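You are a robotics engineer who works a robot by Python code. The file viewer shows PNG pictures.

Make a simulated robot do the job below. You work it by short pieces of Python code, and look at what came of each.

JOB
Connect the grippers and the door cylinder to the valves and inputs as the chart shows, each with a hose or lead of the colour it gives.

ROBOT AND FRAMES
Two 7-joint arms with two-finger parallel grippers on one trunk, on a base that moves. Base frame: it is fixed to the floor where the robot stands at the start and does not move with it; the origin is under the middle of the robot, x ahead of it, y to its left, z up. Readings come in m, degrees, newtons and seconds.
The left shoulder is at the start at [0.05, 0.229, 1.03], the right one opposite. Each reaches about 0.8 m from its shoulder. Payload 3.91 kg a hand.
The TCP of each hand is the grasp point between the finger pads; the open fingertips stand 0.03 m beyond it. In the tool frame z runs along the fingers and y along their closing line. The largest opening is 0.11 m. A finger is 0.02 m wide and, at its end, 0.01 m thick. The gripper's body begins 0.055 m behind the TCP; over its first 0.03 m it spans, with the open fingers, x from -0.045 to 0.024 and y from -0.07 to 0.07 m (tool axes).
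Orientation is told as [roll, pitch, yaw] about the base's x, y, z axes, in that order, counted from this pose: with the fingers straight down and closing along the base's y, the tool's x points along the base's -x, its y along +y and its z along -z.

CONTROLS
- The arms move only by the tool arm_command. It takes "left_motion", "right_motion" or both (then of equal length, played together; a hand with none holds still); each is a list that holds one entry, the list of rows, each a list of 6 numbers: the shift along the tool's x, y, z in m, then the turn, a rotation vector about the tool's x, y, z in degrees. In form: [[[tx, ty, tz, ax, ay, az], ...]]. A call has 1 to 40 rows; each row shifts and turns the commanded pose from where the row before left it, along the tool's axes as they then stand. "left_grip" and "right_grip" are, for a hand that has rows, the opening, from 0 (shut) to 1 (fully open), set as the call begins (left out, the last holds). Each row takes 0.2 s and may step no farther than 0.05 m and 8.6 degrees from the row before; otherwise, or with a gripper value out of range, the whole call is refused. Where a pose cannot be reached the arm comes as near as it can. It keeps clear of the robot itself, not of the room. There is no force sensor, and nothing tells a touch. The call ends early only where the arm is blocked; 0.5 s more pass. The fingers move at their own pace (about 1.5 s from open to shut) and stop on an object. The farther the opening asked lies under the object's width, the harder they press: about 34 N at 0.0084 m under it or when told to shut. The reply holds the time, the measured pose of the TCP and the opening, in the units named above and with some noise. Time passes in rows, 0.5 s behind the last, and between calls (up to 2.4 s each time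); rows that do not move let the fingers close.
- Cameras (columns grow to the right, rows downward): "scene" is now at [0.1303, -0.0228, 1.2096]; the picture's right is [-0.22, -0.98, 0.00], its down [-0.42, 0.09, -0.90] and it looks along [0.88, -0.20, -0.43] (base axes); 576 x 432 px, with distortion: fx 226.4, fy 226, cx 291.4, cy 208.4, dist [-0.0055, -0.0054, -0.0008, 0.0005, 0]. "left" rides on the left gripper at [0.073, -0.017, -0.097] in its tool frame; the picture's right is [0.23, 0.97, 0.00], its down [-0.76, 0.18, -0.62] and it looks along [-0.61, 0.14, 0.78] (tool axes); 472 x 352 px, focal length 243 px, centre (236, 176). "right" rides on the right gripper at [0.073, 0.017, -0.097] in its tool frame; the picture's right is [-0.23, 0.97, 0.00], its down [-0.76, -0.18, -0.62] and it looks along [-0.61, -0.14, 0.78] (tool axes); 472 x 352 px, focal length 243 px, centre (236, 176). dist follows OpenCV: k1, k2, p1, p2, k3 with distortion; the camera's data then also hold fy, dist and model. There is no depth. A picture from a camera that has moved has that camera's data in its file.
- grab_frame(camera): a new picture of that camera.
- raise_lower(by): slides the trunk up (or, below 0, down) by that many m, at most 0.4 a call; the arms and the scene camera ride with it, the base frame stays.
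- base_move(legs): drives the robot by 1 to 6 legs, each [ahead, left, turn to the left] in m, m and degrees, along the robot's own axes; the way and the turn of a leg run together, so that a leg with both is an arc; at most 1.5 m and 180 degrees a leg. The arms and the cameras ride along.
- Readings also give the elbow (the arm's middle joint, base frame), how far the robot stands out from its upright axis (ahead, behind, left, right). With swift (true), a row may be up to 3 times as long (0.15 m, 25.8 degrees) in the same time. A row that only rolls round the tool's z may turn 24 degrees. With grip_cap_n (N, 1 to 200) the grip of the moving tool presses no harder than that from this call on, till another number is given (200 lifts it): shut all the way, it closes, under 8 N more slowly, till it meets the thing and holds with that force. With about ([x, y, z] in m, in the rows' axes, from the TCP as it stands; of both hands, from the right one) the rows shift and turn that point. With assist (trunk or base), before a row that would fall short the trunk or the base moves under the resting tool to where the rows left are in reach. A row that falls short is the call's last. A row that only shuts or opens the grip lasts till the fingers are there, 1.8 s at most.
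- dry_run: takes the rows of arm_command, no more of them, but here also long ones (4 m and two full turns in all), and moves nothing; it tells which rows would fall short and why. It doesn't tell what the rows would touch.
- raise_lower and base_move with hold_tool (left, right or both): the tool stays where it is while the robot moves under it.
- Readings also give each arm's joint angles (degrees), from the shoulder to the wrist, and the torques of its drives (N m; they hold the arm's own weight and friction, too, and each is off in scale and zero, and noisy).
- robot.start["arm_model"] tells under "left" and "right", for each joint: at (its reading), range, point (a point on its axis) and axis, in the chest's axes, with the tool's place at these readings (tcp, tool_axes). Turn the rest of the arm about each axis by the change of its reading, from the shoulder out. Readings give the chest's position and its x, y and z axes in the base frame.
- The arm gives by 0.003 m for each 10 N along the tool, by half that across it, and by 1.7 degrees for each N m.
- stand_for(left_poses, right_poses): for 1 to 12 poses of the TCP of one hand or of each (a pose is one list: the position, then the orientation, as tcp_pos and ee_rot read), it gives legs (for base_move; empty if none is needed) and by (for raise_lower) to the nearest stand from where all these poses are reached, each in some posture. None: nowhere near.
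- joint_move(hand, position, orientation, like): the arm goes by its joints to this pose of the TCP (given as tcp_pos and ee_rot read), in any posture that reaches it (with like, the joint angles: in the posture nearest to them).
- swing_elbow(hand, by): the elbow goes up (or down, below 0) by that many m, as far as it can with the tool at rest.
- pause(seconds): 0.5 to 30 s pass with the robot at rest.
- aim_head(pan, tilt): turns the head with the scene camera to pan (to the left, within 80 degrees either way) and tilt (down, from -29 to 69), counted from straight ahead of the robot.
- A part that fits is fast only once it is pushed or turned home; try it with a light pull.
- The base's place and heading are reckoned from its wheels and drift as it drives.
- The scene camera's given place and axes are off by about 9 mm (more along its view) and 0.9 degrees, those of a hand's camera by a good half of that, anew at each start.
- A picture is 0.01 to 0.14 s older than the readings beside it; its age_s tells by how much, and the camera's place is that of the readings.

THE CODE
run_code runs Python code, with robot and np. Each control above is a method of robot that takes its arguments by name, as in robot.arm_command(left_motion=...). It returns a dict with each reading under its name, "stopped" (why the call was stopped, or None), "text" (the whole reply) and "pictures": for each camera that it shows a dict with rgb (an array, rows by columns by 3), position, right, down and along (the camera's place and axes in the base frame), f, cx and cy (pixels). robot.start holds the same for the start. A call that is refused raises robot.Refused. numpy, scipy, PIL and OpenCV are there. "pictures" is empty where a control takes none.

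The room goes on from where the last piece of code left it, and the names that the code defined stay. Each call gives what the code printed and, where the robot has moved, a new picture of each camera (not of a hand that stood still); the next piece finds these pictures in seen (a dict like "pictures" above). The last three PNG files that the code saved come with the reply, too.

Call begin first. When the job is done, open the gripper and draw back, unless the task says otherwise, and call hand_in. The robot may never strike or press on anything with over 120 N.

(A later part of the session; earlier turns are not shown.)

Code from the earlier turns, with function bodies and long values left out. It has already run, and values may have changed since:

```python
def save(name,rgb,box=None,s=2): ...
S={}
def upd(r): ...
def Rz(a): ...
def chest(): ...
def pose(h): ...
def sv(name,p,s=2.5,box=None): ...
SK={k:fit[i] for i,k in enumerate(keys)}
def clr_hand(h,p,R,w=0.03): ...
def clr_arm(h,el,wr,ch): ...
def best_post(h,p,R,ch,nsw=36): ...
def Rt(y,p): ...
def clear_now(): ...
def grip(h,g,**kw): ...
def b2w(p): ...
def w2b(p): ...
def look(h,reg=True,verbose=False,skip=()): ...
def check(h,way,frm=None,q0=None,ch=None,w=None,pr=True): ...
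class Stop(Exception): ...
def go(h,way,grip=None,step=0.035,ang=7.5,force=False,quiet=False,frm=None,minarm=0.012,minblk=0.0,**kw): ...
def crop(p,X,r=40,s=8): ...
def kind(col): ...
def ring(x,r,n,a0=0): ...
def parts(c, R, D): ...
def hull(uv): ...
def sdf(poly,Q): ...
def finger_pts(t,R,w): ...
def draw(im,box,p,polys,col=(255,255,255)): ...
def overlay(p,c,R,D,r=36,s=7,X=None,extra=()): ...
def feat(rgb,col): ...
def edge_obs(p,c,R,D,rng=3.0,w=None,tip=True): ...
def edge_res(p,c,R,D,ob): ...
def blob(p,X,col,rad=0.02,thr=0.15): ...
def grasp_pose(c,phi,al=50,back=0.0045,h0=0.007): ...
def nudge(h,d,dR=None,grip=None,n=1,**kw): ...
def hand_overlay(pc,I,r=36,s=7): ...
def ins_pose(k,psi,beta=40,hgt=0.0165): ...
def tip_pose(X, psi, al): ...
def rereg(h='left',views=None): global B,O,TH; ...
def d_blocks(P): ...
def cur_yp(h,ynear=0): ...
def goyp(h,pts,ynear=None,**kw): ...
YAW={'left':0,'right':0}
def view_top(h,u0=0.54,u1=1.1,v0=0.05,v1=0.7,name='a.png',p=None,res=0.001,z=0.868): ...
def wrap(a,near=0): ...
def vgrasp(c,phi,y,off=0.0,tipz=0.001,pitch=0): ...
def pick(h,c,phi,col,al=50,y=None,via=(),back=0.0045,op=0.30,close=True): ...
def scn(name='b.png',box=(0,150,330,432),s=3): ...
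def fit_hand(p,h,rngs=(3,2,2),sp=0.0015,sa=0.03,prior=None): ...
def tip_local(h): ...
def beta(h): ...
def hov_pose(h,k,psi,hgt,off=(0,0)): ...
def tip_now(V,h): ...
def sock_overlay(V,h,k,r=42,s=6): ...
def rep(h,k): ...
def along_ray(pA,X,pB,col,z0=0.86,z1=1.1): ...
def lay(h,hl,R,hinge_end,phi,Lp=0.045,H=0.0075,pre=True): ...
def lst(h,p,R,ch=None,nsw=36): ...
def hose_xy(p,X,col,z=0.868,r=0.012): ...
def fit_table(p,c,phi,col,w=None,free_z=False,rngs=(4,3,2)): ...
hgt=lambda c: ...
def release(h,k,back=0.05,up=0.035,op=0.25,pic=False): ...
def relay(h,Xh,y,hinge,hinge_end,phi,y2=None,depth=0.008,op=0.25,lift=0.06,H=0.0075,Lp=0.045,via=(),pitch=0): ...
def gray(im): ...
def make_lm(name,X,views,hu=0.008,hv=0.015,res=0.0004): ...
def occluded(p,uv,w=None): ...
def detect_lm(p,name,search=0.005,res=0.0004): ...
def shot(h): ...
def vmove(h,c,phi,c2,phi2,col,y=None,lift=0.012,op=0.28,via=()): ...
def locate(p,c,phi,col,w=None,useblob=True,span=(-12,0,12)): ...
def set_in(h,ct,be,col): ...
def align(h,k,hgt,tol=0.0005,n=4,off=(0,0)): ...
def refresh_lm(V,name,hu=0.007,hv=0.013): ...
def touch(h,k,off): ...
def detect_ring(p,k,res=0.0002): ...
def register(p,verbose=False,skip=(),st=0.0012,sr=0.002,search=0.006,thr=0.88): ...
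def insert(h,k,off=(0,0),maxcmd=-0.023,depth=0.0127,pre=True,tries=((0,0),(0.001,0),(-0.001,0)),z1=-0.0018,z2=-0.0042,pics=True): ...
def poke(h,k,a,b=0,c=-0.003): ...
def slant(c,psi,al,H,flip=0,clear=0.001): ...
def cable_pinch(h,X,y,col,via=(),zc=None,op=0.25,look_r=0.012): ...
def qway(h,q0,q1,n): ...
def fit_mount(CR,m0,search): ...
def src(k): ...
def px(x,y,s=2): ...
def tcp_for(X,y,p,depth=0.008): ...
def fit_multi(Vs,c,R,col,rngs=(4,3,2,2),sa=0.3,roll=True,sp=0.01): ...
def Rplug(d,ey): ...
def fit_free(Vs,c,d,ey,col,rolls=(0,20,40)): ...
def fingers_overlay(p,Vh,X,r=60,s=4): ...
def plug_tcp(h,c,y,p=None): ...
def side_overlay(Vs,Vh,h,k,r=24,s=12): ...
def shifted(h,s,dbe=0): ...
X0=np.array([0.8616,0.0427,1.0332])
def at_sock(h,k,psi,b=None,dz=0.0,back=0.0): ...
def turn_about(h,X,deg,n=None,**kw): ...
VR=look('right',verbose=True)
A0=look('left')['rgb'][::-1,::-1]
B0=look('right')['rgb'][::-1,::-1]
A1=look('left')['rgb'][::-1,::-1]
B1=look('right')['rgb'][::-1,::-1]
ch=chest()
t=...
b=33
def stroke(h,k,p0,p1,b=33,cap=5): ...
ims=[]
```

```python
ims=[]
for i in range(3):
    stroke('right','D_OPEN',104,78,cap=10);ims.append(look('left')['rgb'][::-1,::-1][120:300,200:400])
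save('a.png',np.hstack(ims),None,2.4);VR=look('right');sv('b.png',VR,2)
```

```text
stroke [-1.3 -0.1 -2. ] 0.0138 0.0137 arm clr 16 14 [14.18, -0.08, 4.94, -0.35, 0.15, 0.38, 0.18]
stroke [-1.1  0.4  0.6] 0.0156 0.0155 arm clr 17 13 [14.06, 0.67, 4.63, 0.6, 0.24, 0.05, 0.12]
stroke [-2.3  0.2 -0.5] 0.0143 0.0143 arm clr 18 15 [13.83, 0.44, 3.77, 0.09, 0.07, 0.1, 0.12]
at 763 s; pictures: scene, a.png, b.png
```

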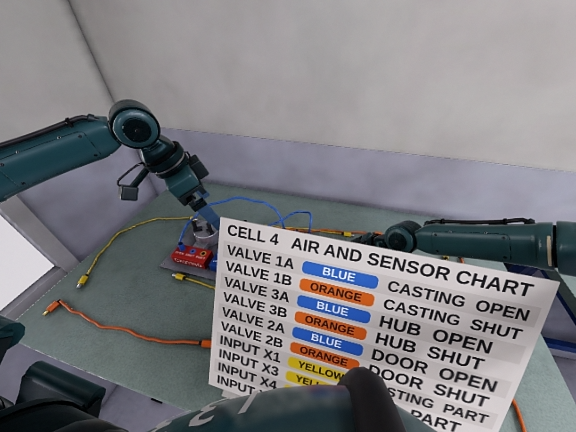

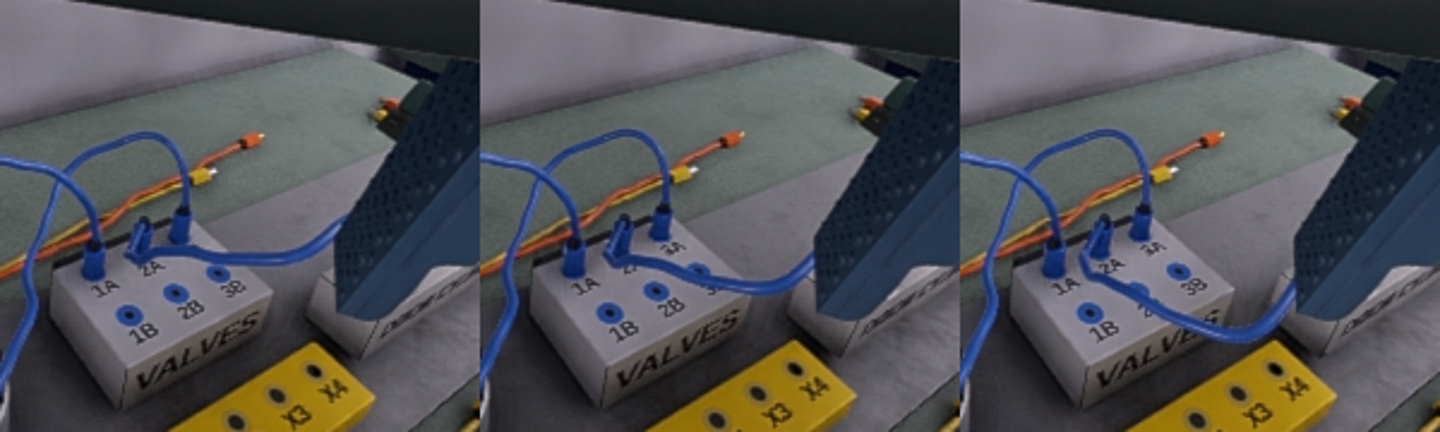

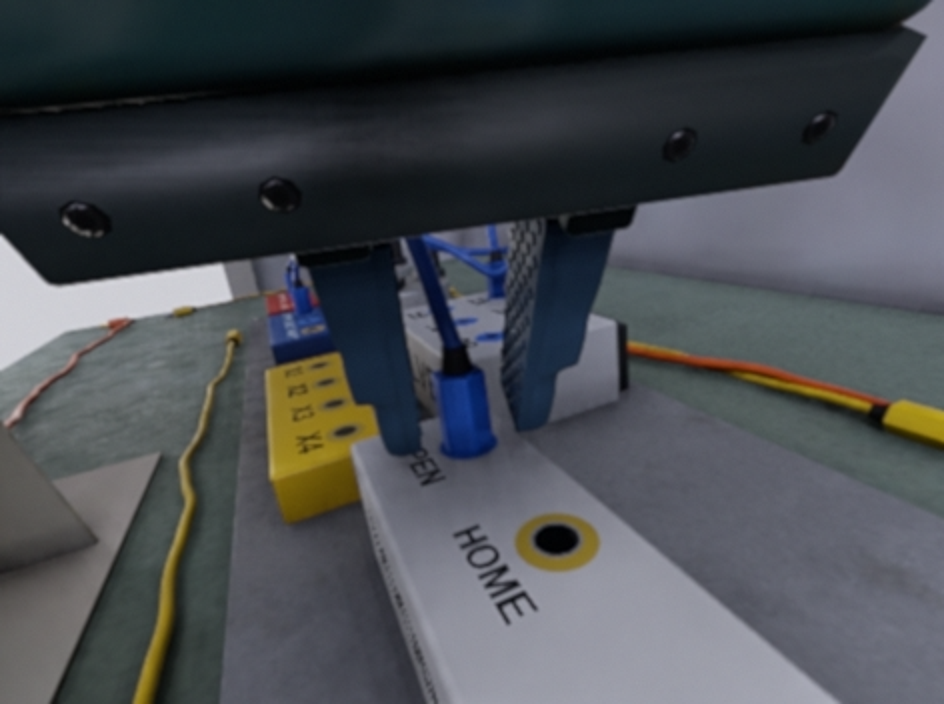

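```python
for i in range(4): stroke('right','D_OPEN',78,104,cap=10)
def reseat(h,k,psi,b=33):
    goyp(h,[at_sock(h,k,p,b,0.0015) for p in np.linspace(cur_yp(h,YAW[h])[0],psi,4)[1:]],quiet=True,minarm=0.008)
    V=look(h);t=at_sock(h,k,psi,b,0.0015)[0];nudge(h,t-V['tool'][0]);w=grip(h,0,grip_cap_n=200)
    z0=look(h)['tool'][0][2];nudge(h,[0,0,-0.006],n=2);z1=look(h)['tool'][0][2];tq=S[h+'_joint torques'][0]
    nudge(h,[0,0,0.009],n=2);z2=look(h)['tool'][0][2];tq2=S[h+'_joint torques'][0];nudge(h,[0,0,-0.003])
    print('reseat',w,'push dz %.1f pull dz %.1f'%((z1-z0)*1e3,(z2-z0)*1e3),tq,tq2)
reseat('right','D_OPEN',90)
VR=release('right','D_OPEN',back=0.06,up=0.04);clear_now()
goyp('right',[([0.90,-0.22,1.10],90,-30)],quiet=True)
VA=look('left');sv('a.png',VA,2);VR=look('right');sv('b.png',VR,2)
```

```text
stroke [-1.5  2.4 -1.5] 0.0143 0.0135 arm clr 16 18 [14.38, -0.22, 4.57, 1.07, 0.4, -0.15, 0.15]
stroke [-1.3  0.9 -0.4] 0.0154 0.0154 arm clr 15 17 [14.01, -0.32, 4.58, 1.46, 0.58, -0.35, 0.1]
stroke [-2.2 -1.3 -0.9] 0.0139 0.0139 arm clr 15 16 [13.85, 0.16, 4.24, 0.53, 0.05, 0.31, 0.1]
stroke [-2.4  1.8 -1.2] 0.0154 0.0149 arm clr 13 16 [15.46, -0.42, 5.18, 0.67, 0.44, 0.22, 0.13]
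reseat 0.0146 push dz -0.2 pull dz -0.3 10.13 16.61
left: hand-chart 80 hand-blocks 191 arm 161 self 202 el [0.56 0.42 1.28] | right: hand-chart 67 hand-blocks 65 arm 48 self 128 el [ 0.72 -0.48  1.27] |
at 794 s; pictures: scene, right, a.png, b.png
```

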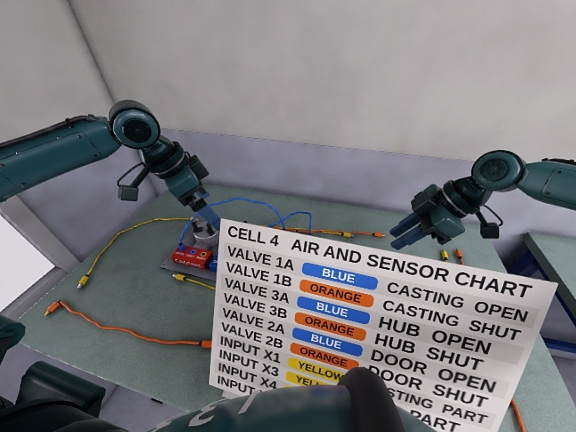

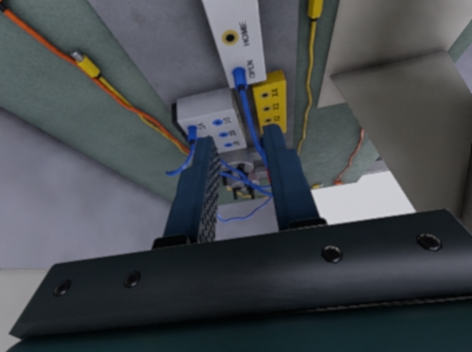

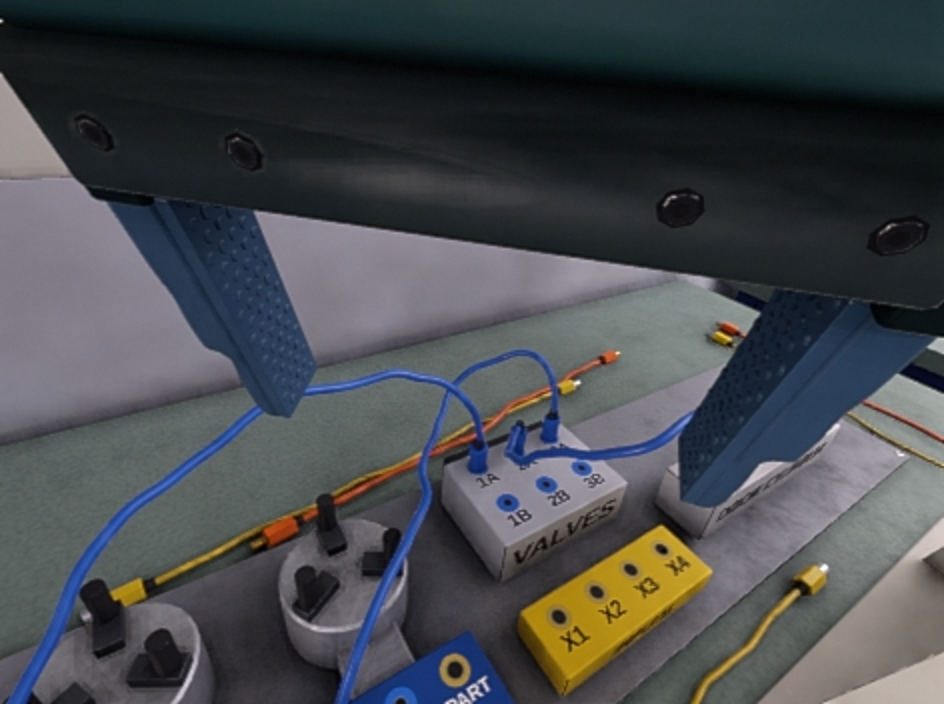

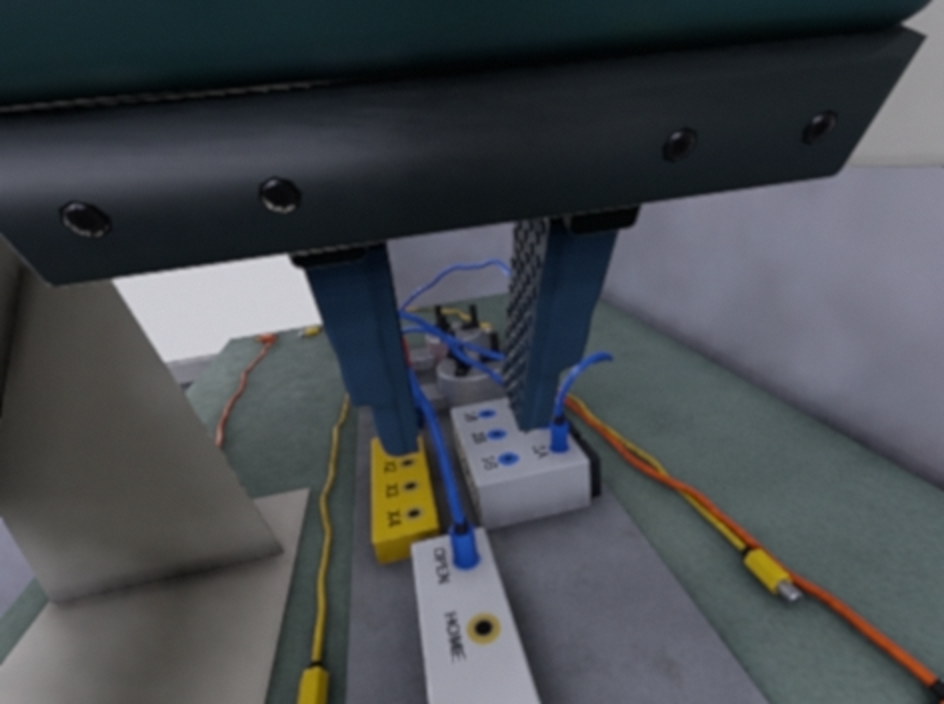

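```python
d=0.025
pts=[(tcp_for(X0+[0,0,0.07],100,-22),100,-22),(tcp_for(X0,100,-22,d),100,-22),(tcp_for([0.90,0.015,1.072],85,-22,d),85,-22),(tcp_for([0.95,-0.02,1.09],70,-22,d),70,-22),(tcp_for([1.005,-0.06,1.075],62,-24,d),62,-24),(tcp_for([1.045,-0.09,1.045],58,-26,d),58,-26)]
goyp('right',[([0.89,-0.1,1.15],95,-25)]+pts,test=True)
goyp('right',[([0.89,-0.1,1.15],95,-25)]+pts[:2],grip=0.35,step=0.025)
ims=[look('right')['rgb'][::-1,::-1]]
goyp('right',pts[2:],step=0.012,ang=5);clear_now();upd(robot.pause(seconds=1.5))
ims.append(look('right')['rgb'][::-1,::-1])
save('a.png',np.hstack(ims),None,1.5);scn('b.png',(200,130,460,280),4);sv('c.png',look('left'),1.5)
```

```text
check: rows 21 hand-chart 31 hand-blocks 120 arm 16 self 35 ikerr 0.0 qend [  93.    4. -113.   46.  119.  -51.  -24.]
every row is in reach
right at [0.86  0.044 1.039] err [-1.5  3.4  1.1] deg 0.4 w 0.0388 q [  95   -4 -111   70  116  -53  -36] clr h 31 120 a 27
right at [ 1.044 -0.094  1.048] err [ 0.1 -1.8 -1.3] deg 0.3 w 0.0388 q [  92    4 -114   47  118  -51  -24] clr h 37 126 a 17
left: hand-chart 80 hand-blocks 192 arm 161 self 202 el [0.56 0.42 1.28] | right: hand-chart 187 hand-blocks 132 arm 17 self 55 el [ 0.76 -0.33  1.29] |
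at 804 s; pictures: scene, right, a.png, b.png, c.png
```

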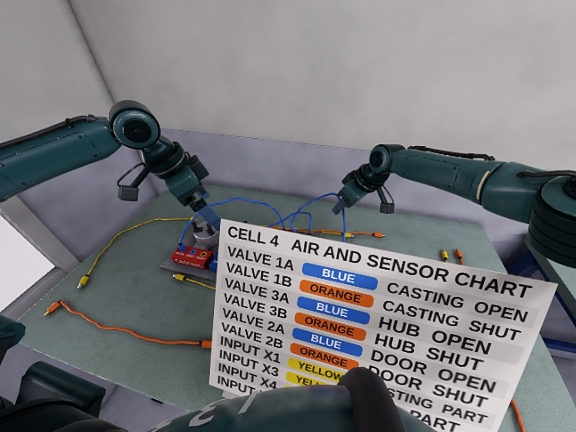

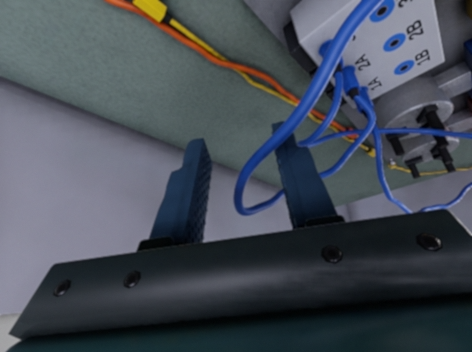

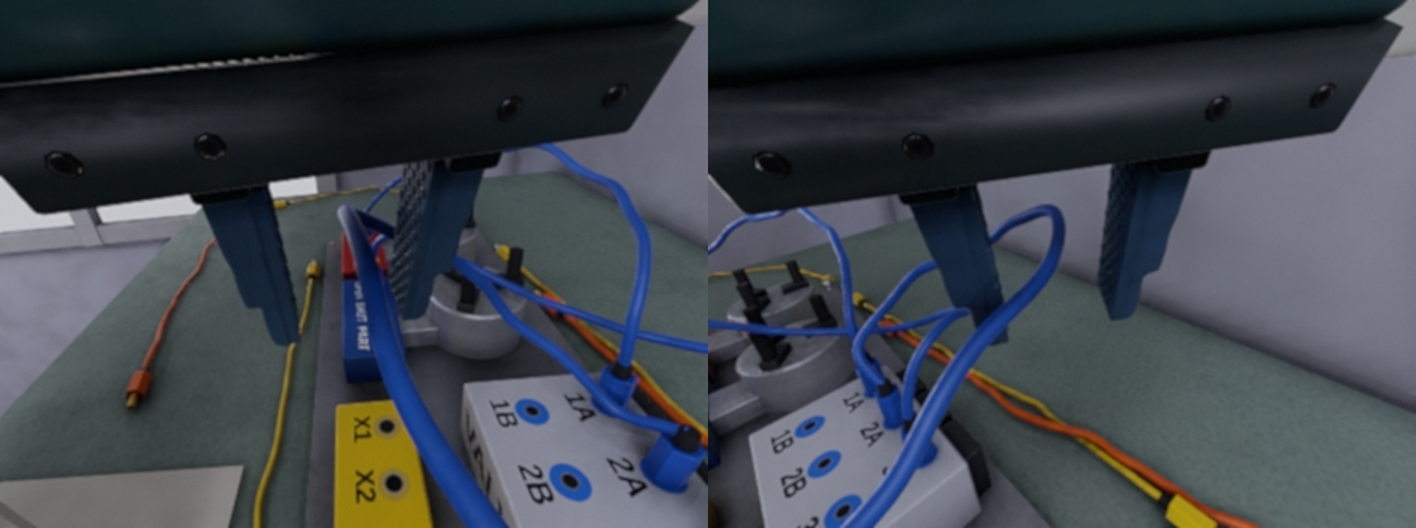

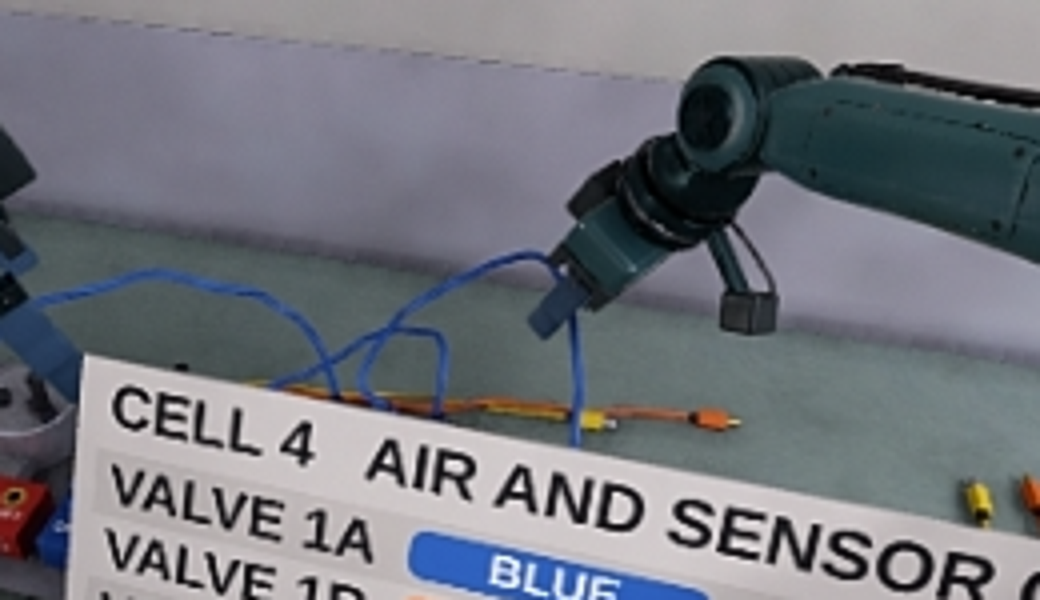

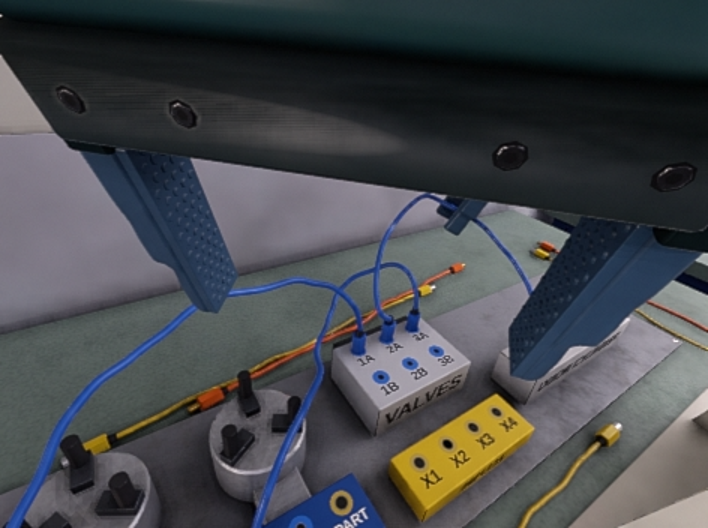

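```python
grip('right',0.55)
ims=[look('right')['rgb'][::-1,::-1]]
p,R=pose('right');y,q=cur_yp('right',YAW['right'])
goyp('right',[(p-0.04*R[:,2]+[0,0,0.01],y,q+6),(p-0.08*R[:,2]+[0,0,0.025],y,q+6)],step=0.012);upd(robot.pause(seconds=1.5))
ims.append(look('right')['rgb'][::-1,::-1])
save('a.png',np.hstack(ims),None,1.5);scn('b.png',(200,130,460,280),4);sv('c.png',look('left'),1.5)
```

```text
right at [ 1.024 -0.124  1.146] err [-0.3 -0.9  0.2] deg 0.3 w 0.0608 q [ 106    9 -114   54  122  -64  -20] clr h 169 155 a 31
at 810 s; pictures: scene, right, a.png, b.png, c.png
```

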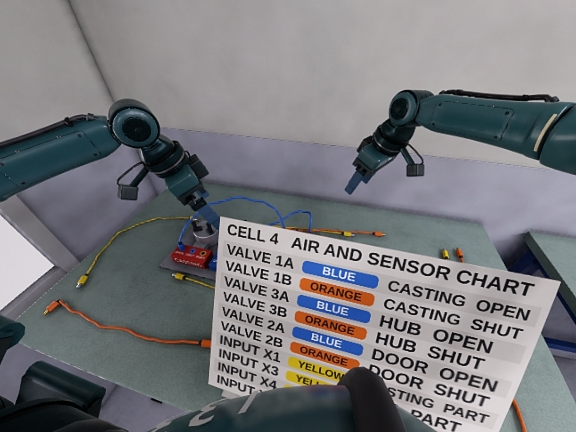

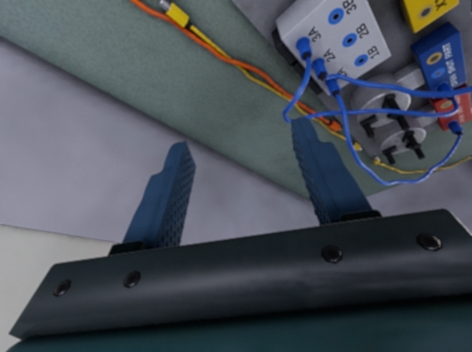

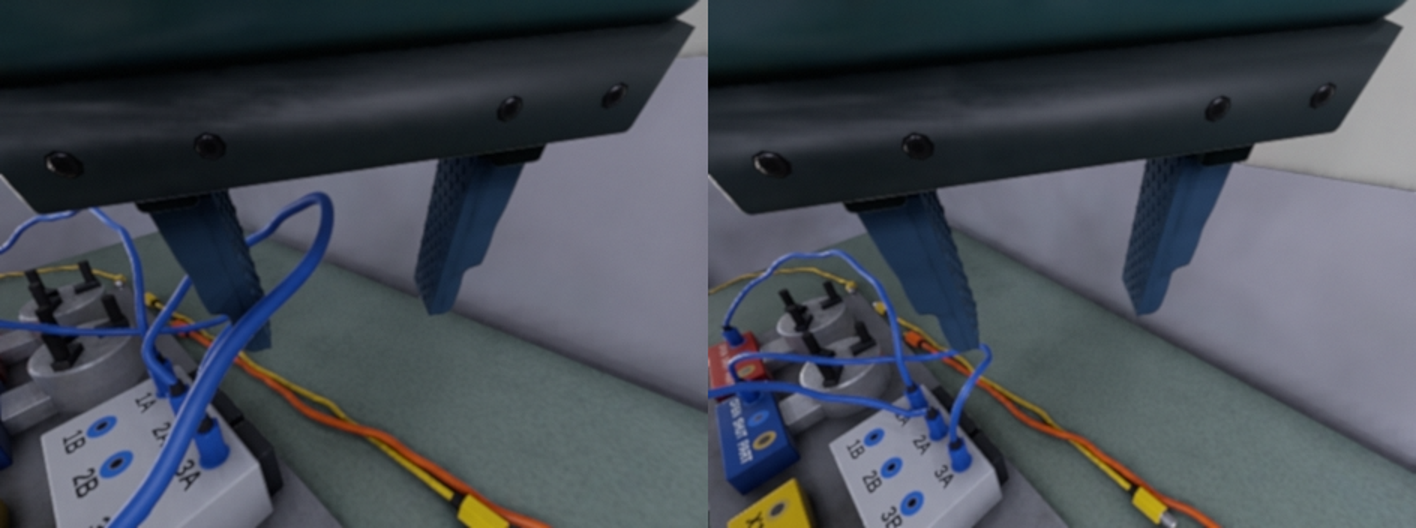

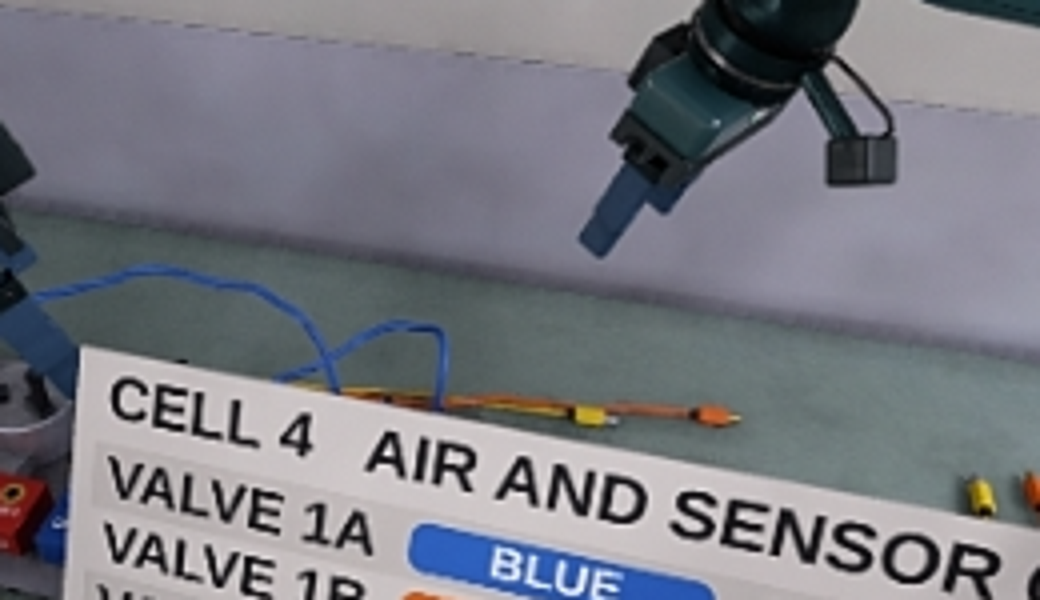

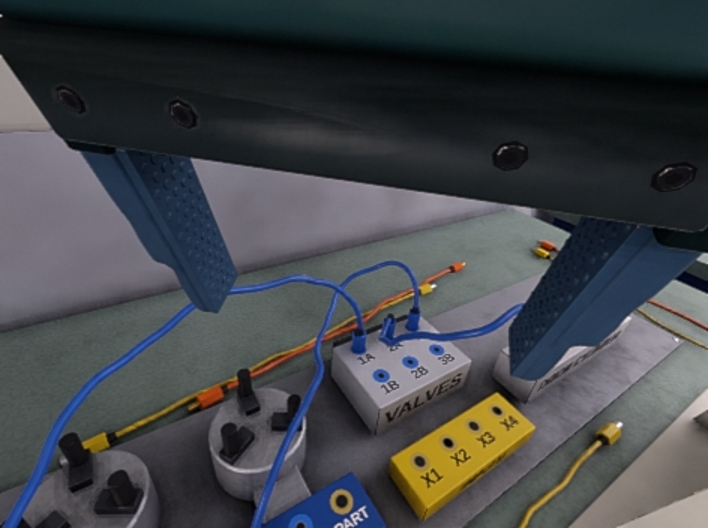

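```python
goyp('right',[([0.93,-0.28,1.12],75,-35)],grip=1,quiet=True);clear_now()
d=0.028
def fk_(X,y,p): return (tcp_for(X,y,p,d),y,p)
pts=[fk_(X0+[0,0,0.075],-80,-20),fk_(X0,-80,-20),fk_([0.91,0.02,1.07],-80,-22),fk_([0.97,-0.005,1.09],-80,-26),fk_([1.04,-0.01,1.08],-75,-32),fk_([1.085,-0.005,1.055],-70,-36),fk_([1.11,0.0,1.035],-68,-38)]
for n in (2,5,7): goyp('left',pts[:n],test=True)
```

```text
left: hand-chart 79 hand-blocks 188 arm 158 self 203 el [0.56 0.43 1.28] | right: hand-chart 98 hand-blocks 199 arm 124 self 162 el [ 0.65 -0.55  1.32] | 
check: rows 9 hand-chart 33 hand-blocks 111 arm 59 self 159 ikerr 0.0 qend [ 75.  48. -83. 105.  88. -70. -25.]
every row is in reach
check: rows 16 hand-chart 33 hand-blocks 111 arm 59 self 99 ikerr 0.0 qend [ 80.  21. -75.  54.  99. -70. -48.]
every row is in reach
check: rows 19 hand-chart 33 hand-blocks 101 arm -26 self 41 ikerr 9.7 qend [ 79.   4. -70.  12. 104. -67. -70.]
left hand would fall short: row 19 (row 19: the arm is stretched; short by 0.011 m and 1.0 degrees; the last pose is in reach with the trunk moved by -0.1 m; with assist the robot looks for a place from which the rows are in reach)
at 812 s; pictures: scene, right
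```

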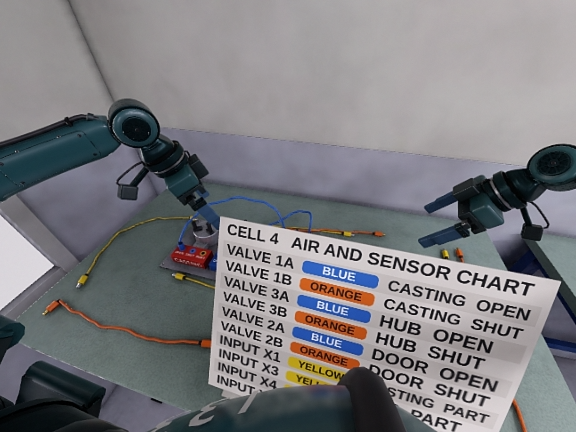

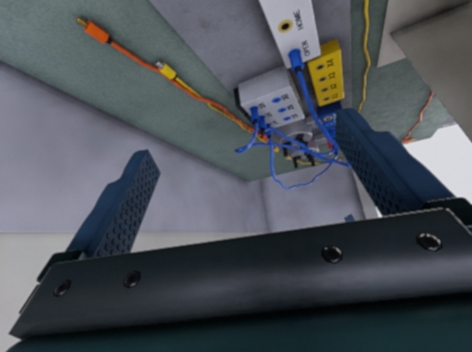

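```python
pts=[fk_(X0+[0,0,0.075],-80,-20),fk_(X0,-80,-20),fk_([0.91,0.02,1.07],-80,-22),fk_([0.97,0.0,1.09],-72,-26),fk_([1.04,0.0,1.08],-58,-32),fk_([1.08,0.005,1.06],-50,-38),fk_([1.105,0.01,1.04],-46,-42)]
goyp('left',pts,test=True)
goyp('left',pts[:2],grip=0.35,step=0.025)
ims=[look('left')['rgb'][::-1,::-1]]
goyp('left',pts[2:6],step=0.012,ang=5);clear_now();upd(robot.pause(seconds=1.0))
ims.append(look('left')['rgb'][::-1,::-1])
save('a.png',np.hstack(ims),None,1.5);scn('b.png',(200,130,460,280),4);sv('c.png',look('right'),2)
```

```text
check: rows 20 hand-chart 33 hand-blocks 111 arm 59 self 96 ikerr 0.0 qend [ 74.  21. -75.  49.  89. -48. -26.]
every row is in reach
left at [0.86  0.042 1.038] err [-1.7 -1.7  3.3] deg 0.1 w 0.0391 q [ 75  48 -83 105  87 -70 -24] clr h 33 111 a 59
left at [1.078 0.005 1.062] err [-1.6 -0.6  0.2] deg 0.3 w 0.0394 q [ 75  24 -74  57  87 -55 -22] clr h 54 131 a 69
left: hand-chart 209 hand-blocks 136 arm 75 self 103 el [0.74 0.24 1.21] | right: hand-chart 98 hand-blocks 198 arm 125 self 165 el [ 0.66 -0.56  1.32] |
at 821 s; pictures: scene, left, a.png, b.png, c.png
```

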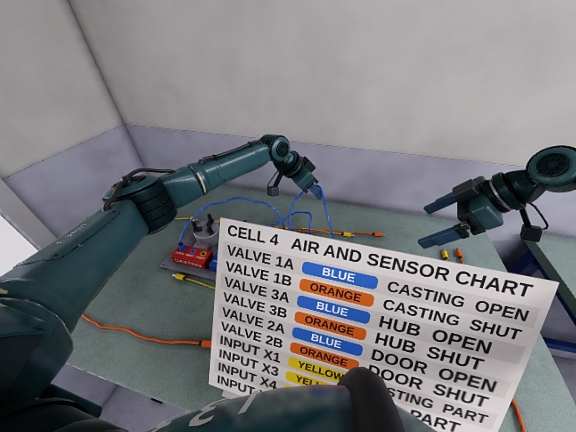

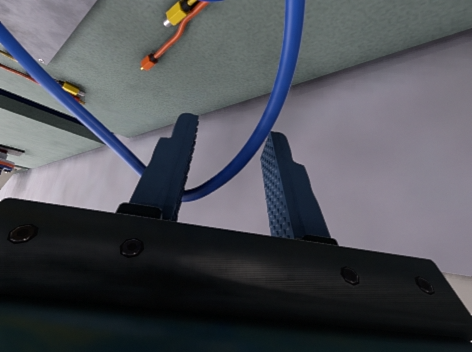

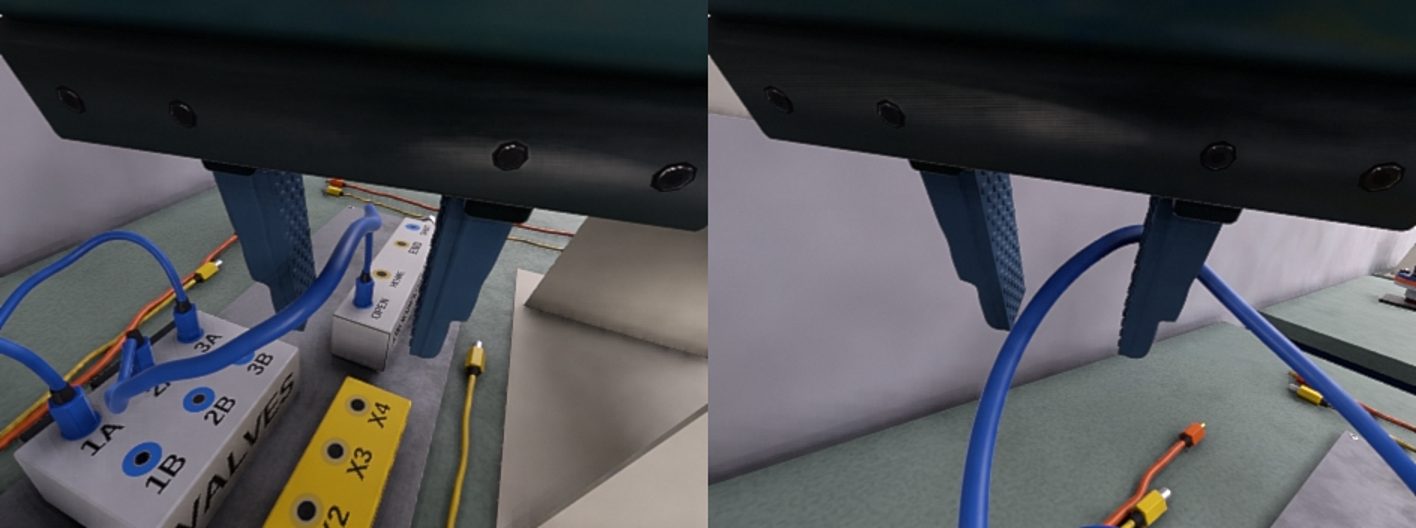

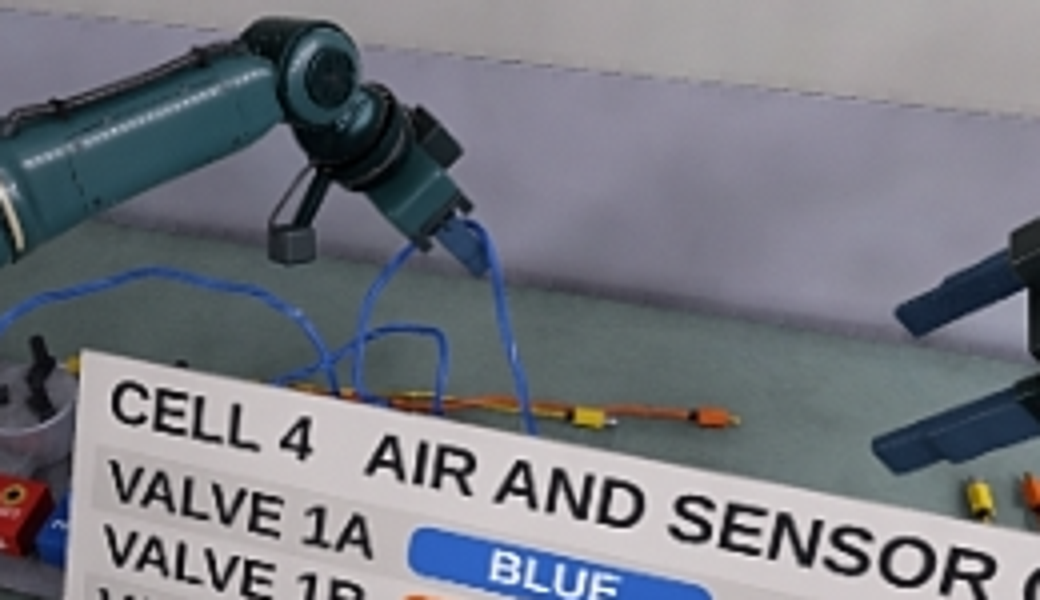

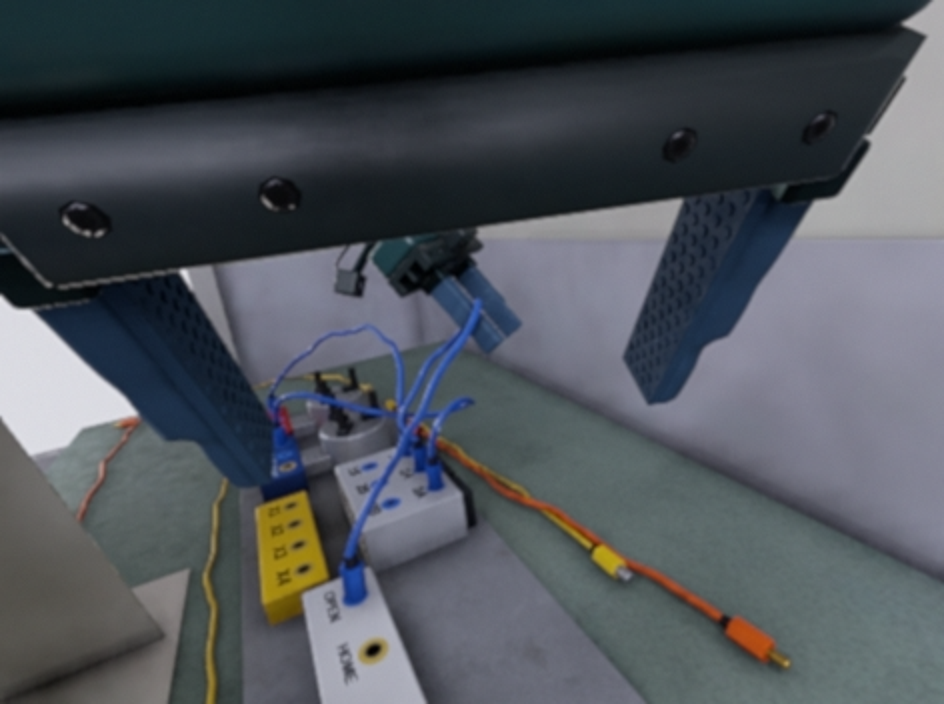

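```python
p0,_=pose('left')
w1=[(p0+[0.028,-0.052,-0.025],-48,-40)]
goyp('left',w1,test=True)
goyp('left',w1,step=0.01);clear_now();upd(robot.pause(seconds=1.0))
scn('b.png',(200,130,460,280),4);sv('c.png',look('right'),4,(150,130,330,310))
```

```text
check: rows 2 hand-chart 213 hand-blocks 127 arm 14 self 69 ikerr 0.1 qend [ 74.  10. -74.  40.  87. -49. -27.]
every row is in reach
left at [ 1.106 -0.046  1.037] err [0.6 0.9 0.6] deg 0.4 w 0.0392 q [ 75  11 -75  40  89 -50 -27] clr h 213 127 a 14
left: hand-chart 221 hand-blocks 126 arm 13 self 68 el [0.75 0.17 1.21] | right: hand-chart 98 hand-blocks 199 arm 125 self 165 el [ 0.65 -0.56  1.32] |
at 824 s; pictures: scene, left, b.png, c.png
```

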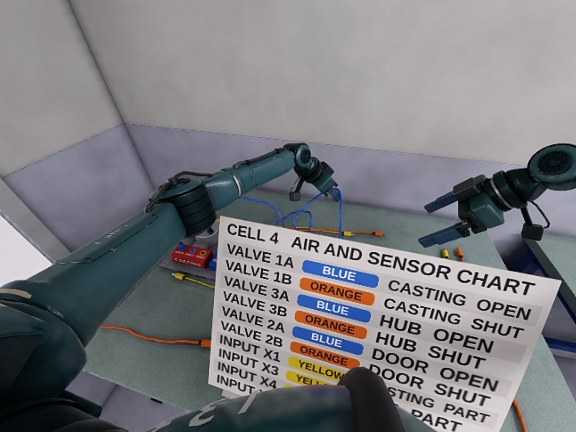

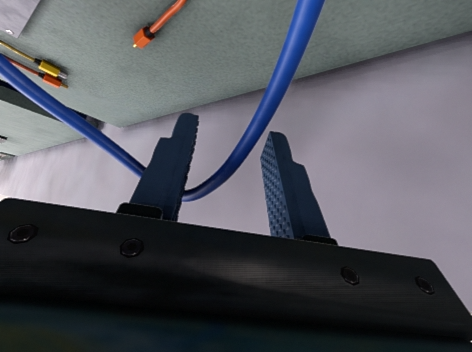

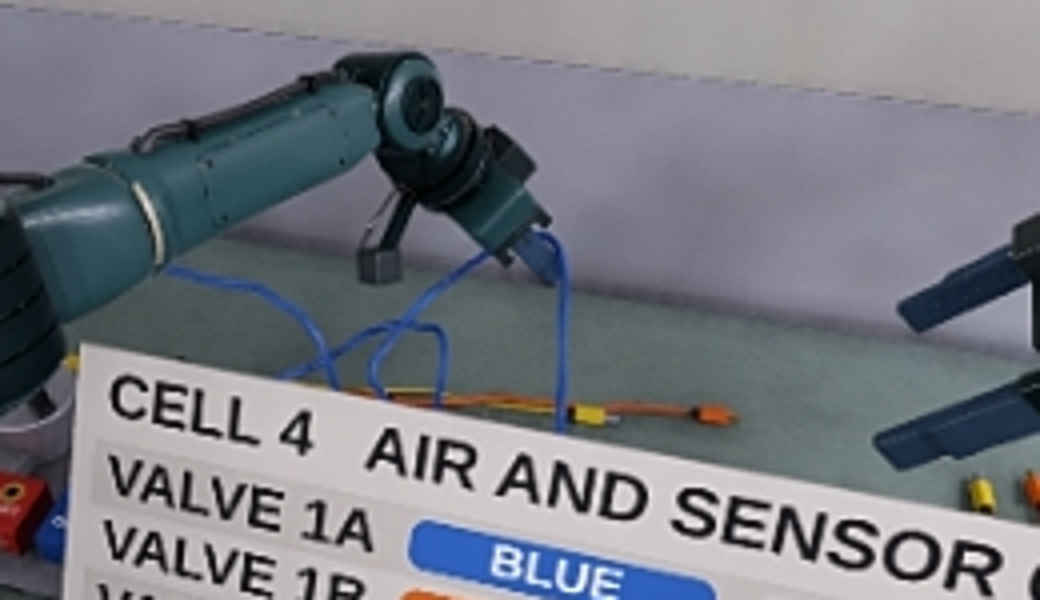

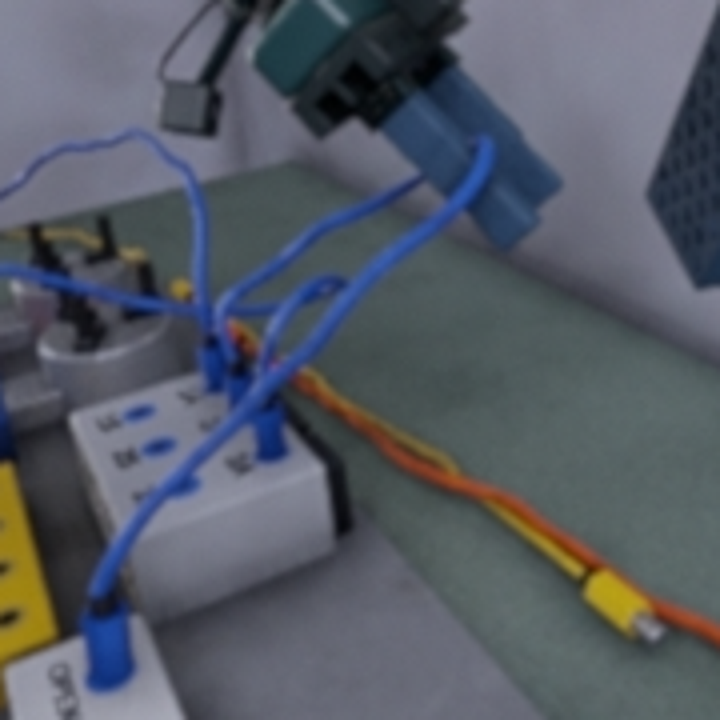

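```python
goyp('left',[([1.06,-0.02,1.06],-52,-32),([1.02,0.0,1.10],-58,-18),([1.0,0.005,1.135],-60,-10),([0.97,0.02,1.165],-60,-10)],step=0.012)
upd(robot.pause(seconds=1.5));clear_now()
scn('b.png',(200,130,460,280),4);sv('c.png',look('right'),4,(150,130,330,310))
```

```text
left at [0.969 0.02  1.165] err [-0.5 -0.5  0.2] deg 0.2 w 0.0388 q [ 94  27 -83  74  93 -90 -12] clr h 136 130 a 41
left: hand-chart 136 hand-blocks 235 arm 108 self 113 el [0.74 0.25 1.31] | right: hand-chart 98 hand-blocks 199 arm 125 self 164 el [ 0.65 -0.55  1.32] |
at 830 s; pictures: scene, left, b.png, c.png
```

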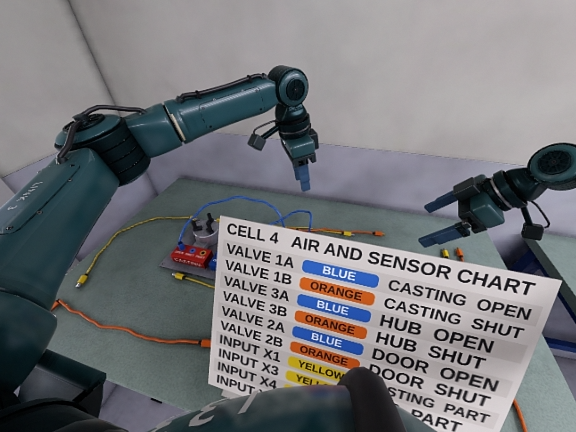

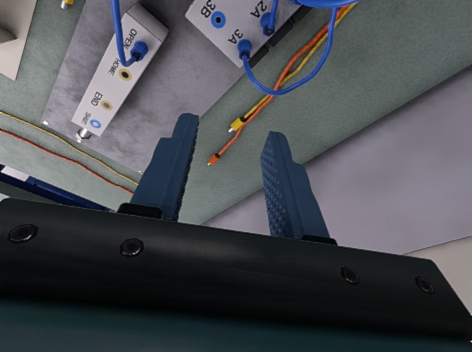

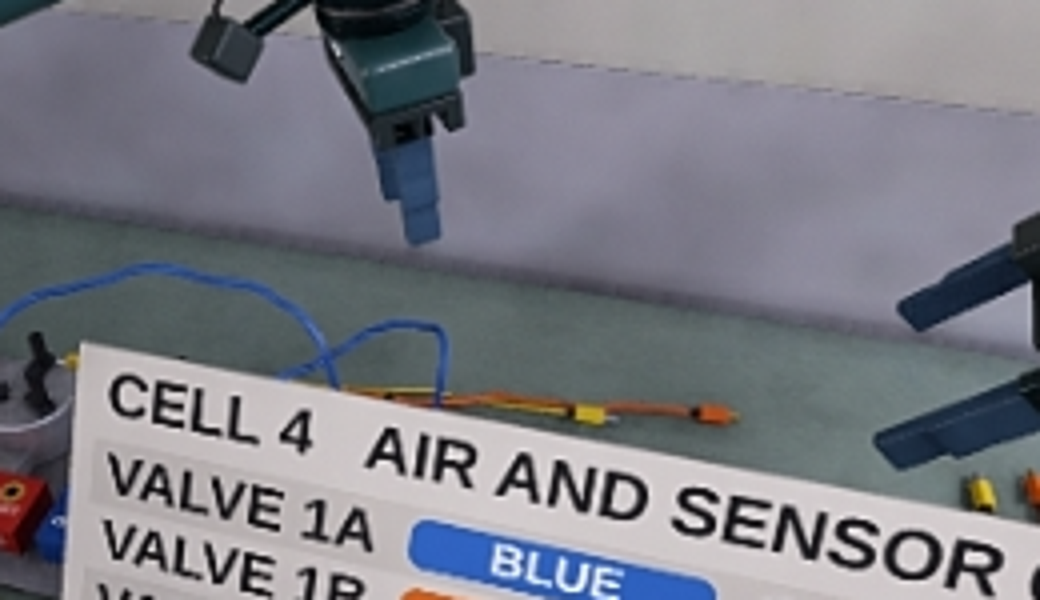

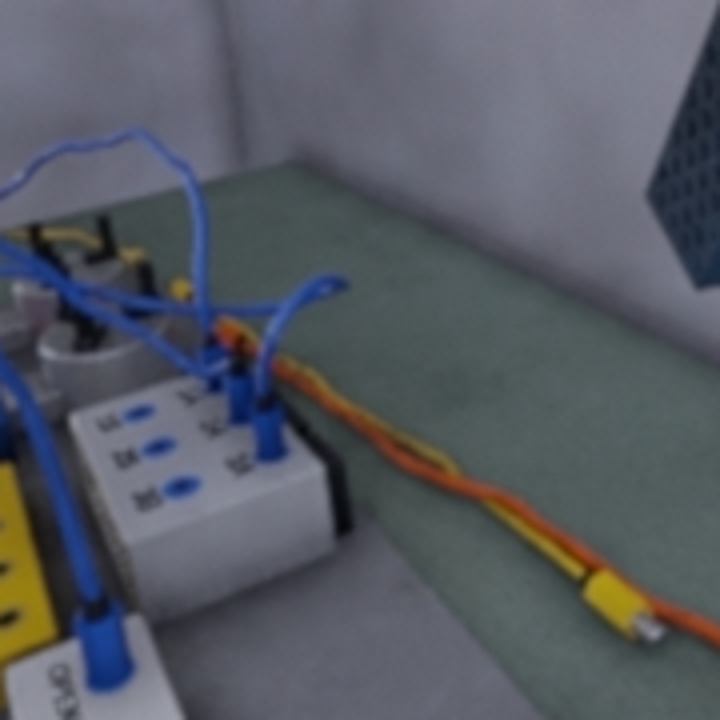

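```python
FORK=[fk_(X0+[0,0,0.075],-80,-20),fk_(X0,-80,-20),fk_([0.91,0.02,1.07],-80,-22),fk_([0.97,0.0,1.09],-72,-26),fk_([1.035,-0.01,1.075],-58,-32),fk_([1.08,-0.015,1.05],-50,-36)]
goyp('left',[([0.90,0.05,1.16],-70,-15)]+FORK[:2],grip=0.35,step=0.025,quiet=True)
goyp('left',FORK[2:],step=0.012,ang=5);clear_now()
way=[at_sock('right','D_OPEN',88,33,0.05,0.07),at_sock('right','D_OPEN',88,33,0.004,0.025)]
goyp('right',way,grip=0.24,step=0.025);clear_now()
VR=look('right',verbose=True);sv('a.png',VR,2);scn('b.png',(200,130,460,280),4);
```

```text
left at [ 1.076 -0.014  1.052] err [-2.8 -0.3  0.2] deg 0.3 w 0.0391 q [ 76  20 -78  54  88 -54 -21] clr h 56 129 a 57
left: hand-chart 203 hand-blocks 130 arm 60 self 96 el [0.74 0.22 1.22] | right: hand-chart 98 hand-blocks 198 arm 125 self 164 el [ 0.66 -0.55  1.32] | 
right at [ 0.902 -0.139  0.951] err [-0.8  2.7 -0.7] deg 0.2 w 0.0264 q [  84   27 -113   82  115  -39  -50] clr h 63 37 a 30
left: hand-chart 203 hand-blocks 130 arm 60 self 96 el [0.74 0.22 1.22] | right: hand-chart 78 hand-blocks 27 arm 31 self 115 el [ 0.73 -0.46  1.25] | 
reg D_HOME:0.07 LD_HOME:0.20 dt mm [ 2.4 -0.8  1.1] dr [0. 0. 0.]
at 840 s; pictures: scene, right, left, a.png, b.png
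```

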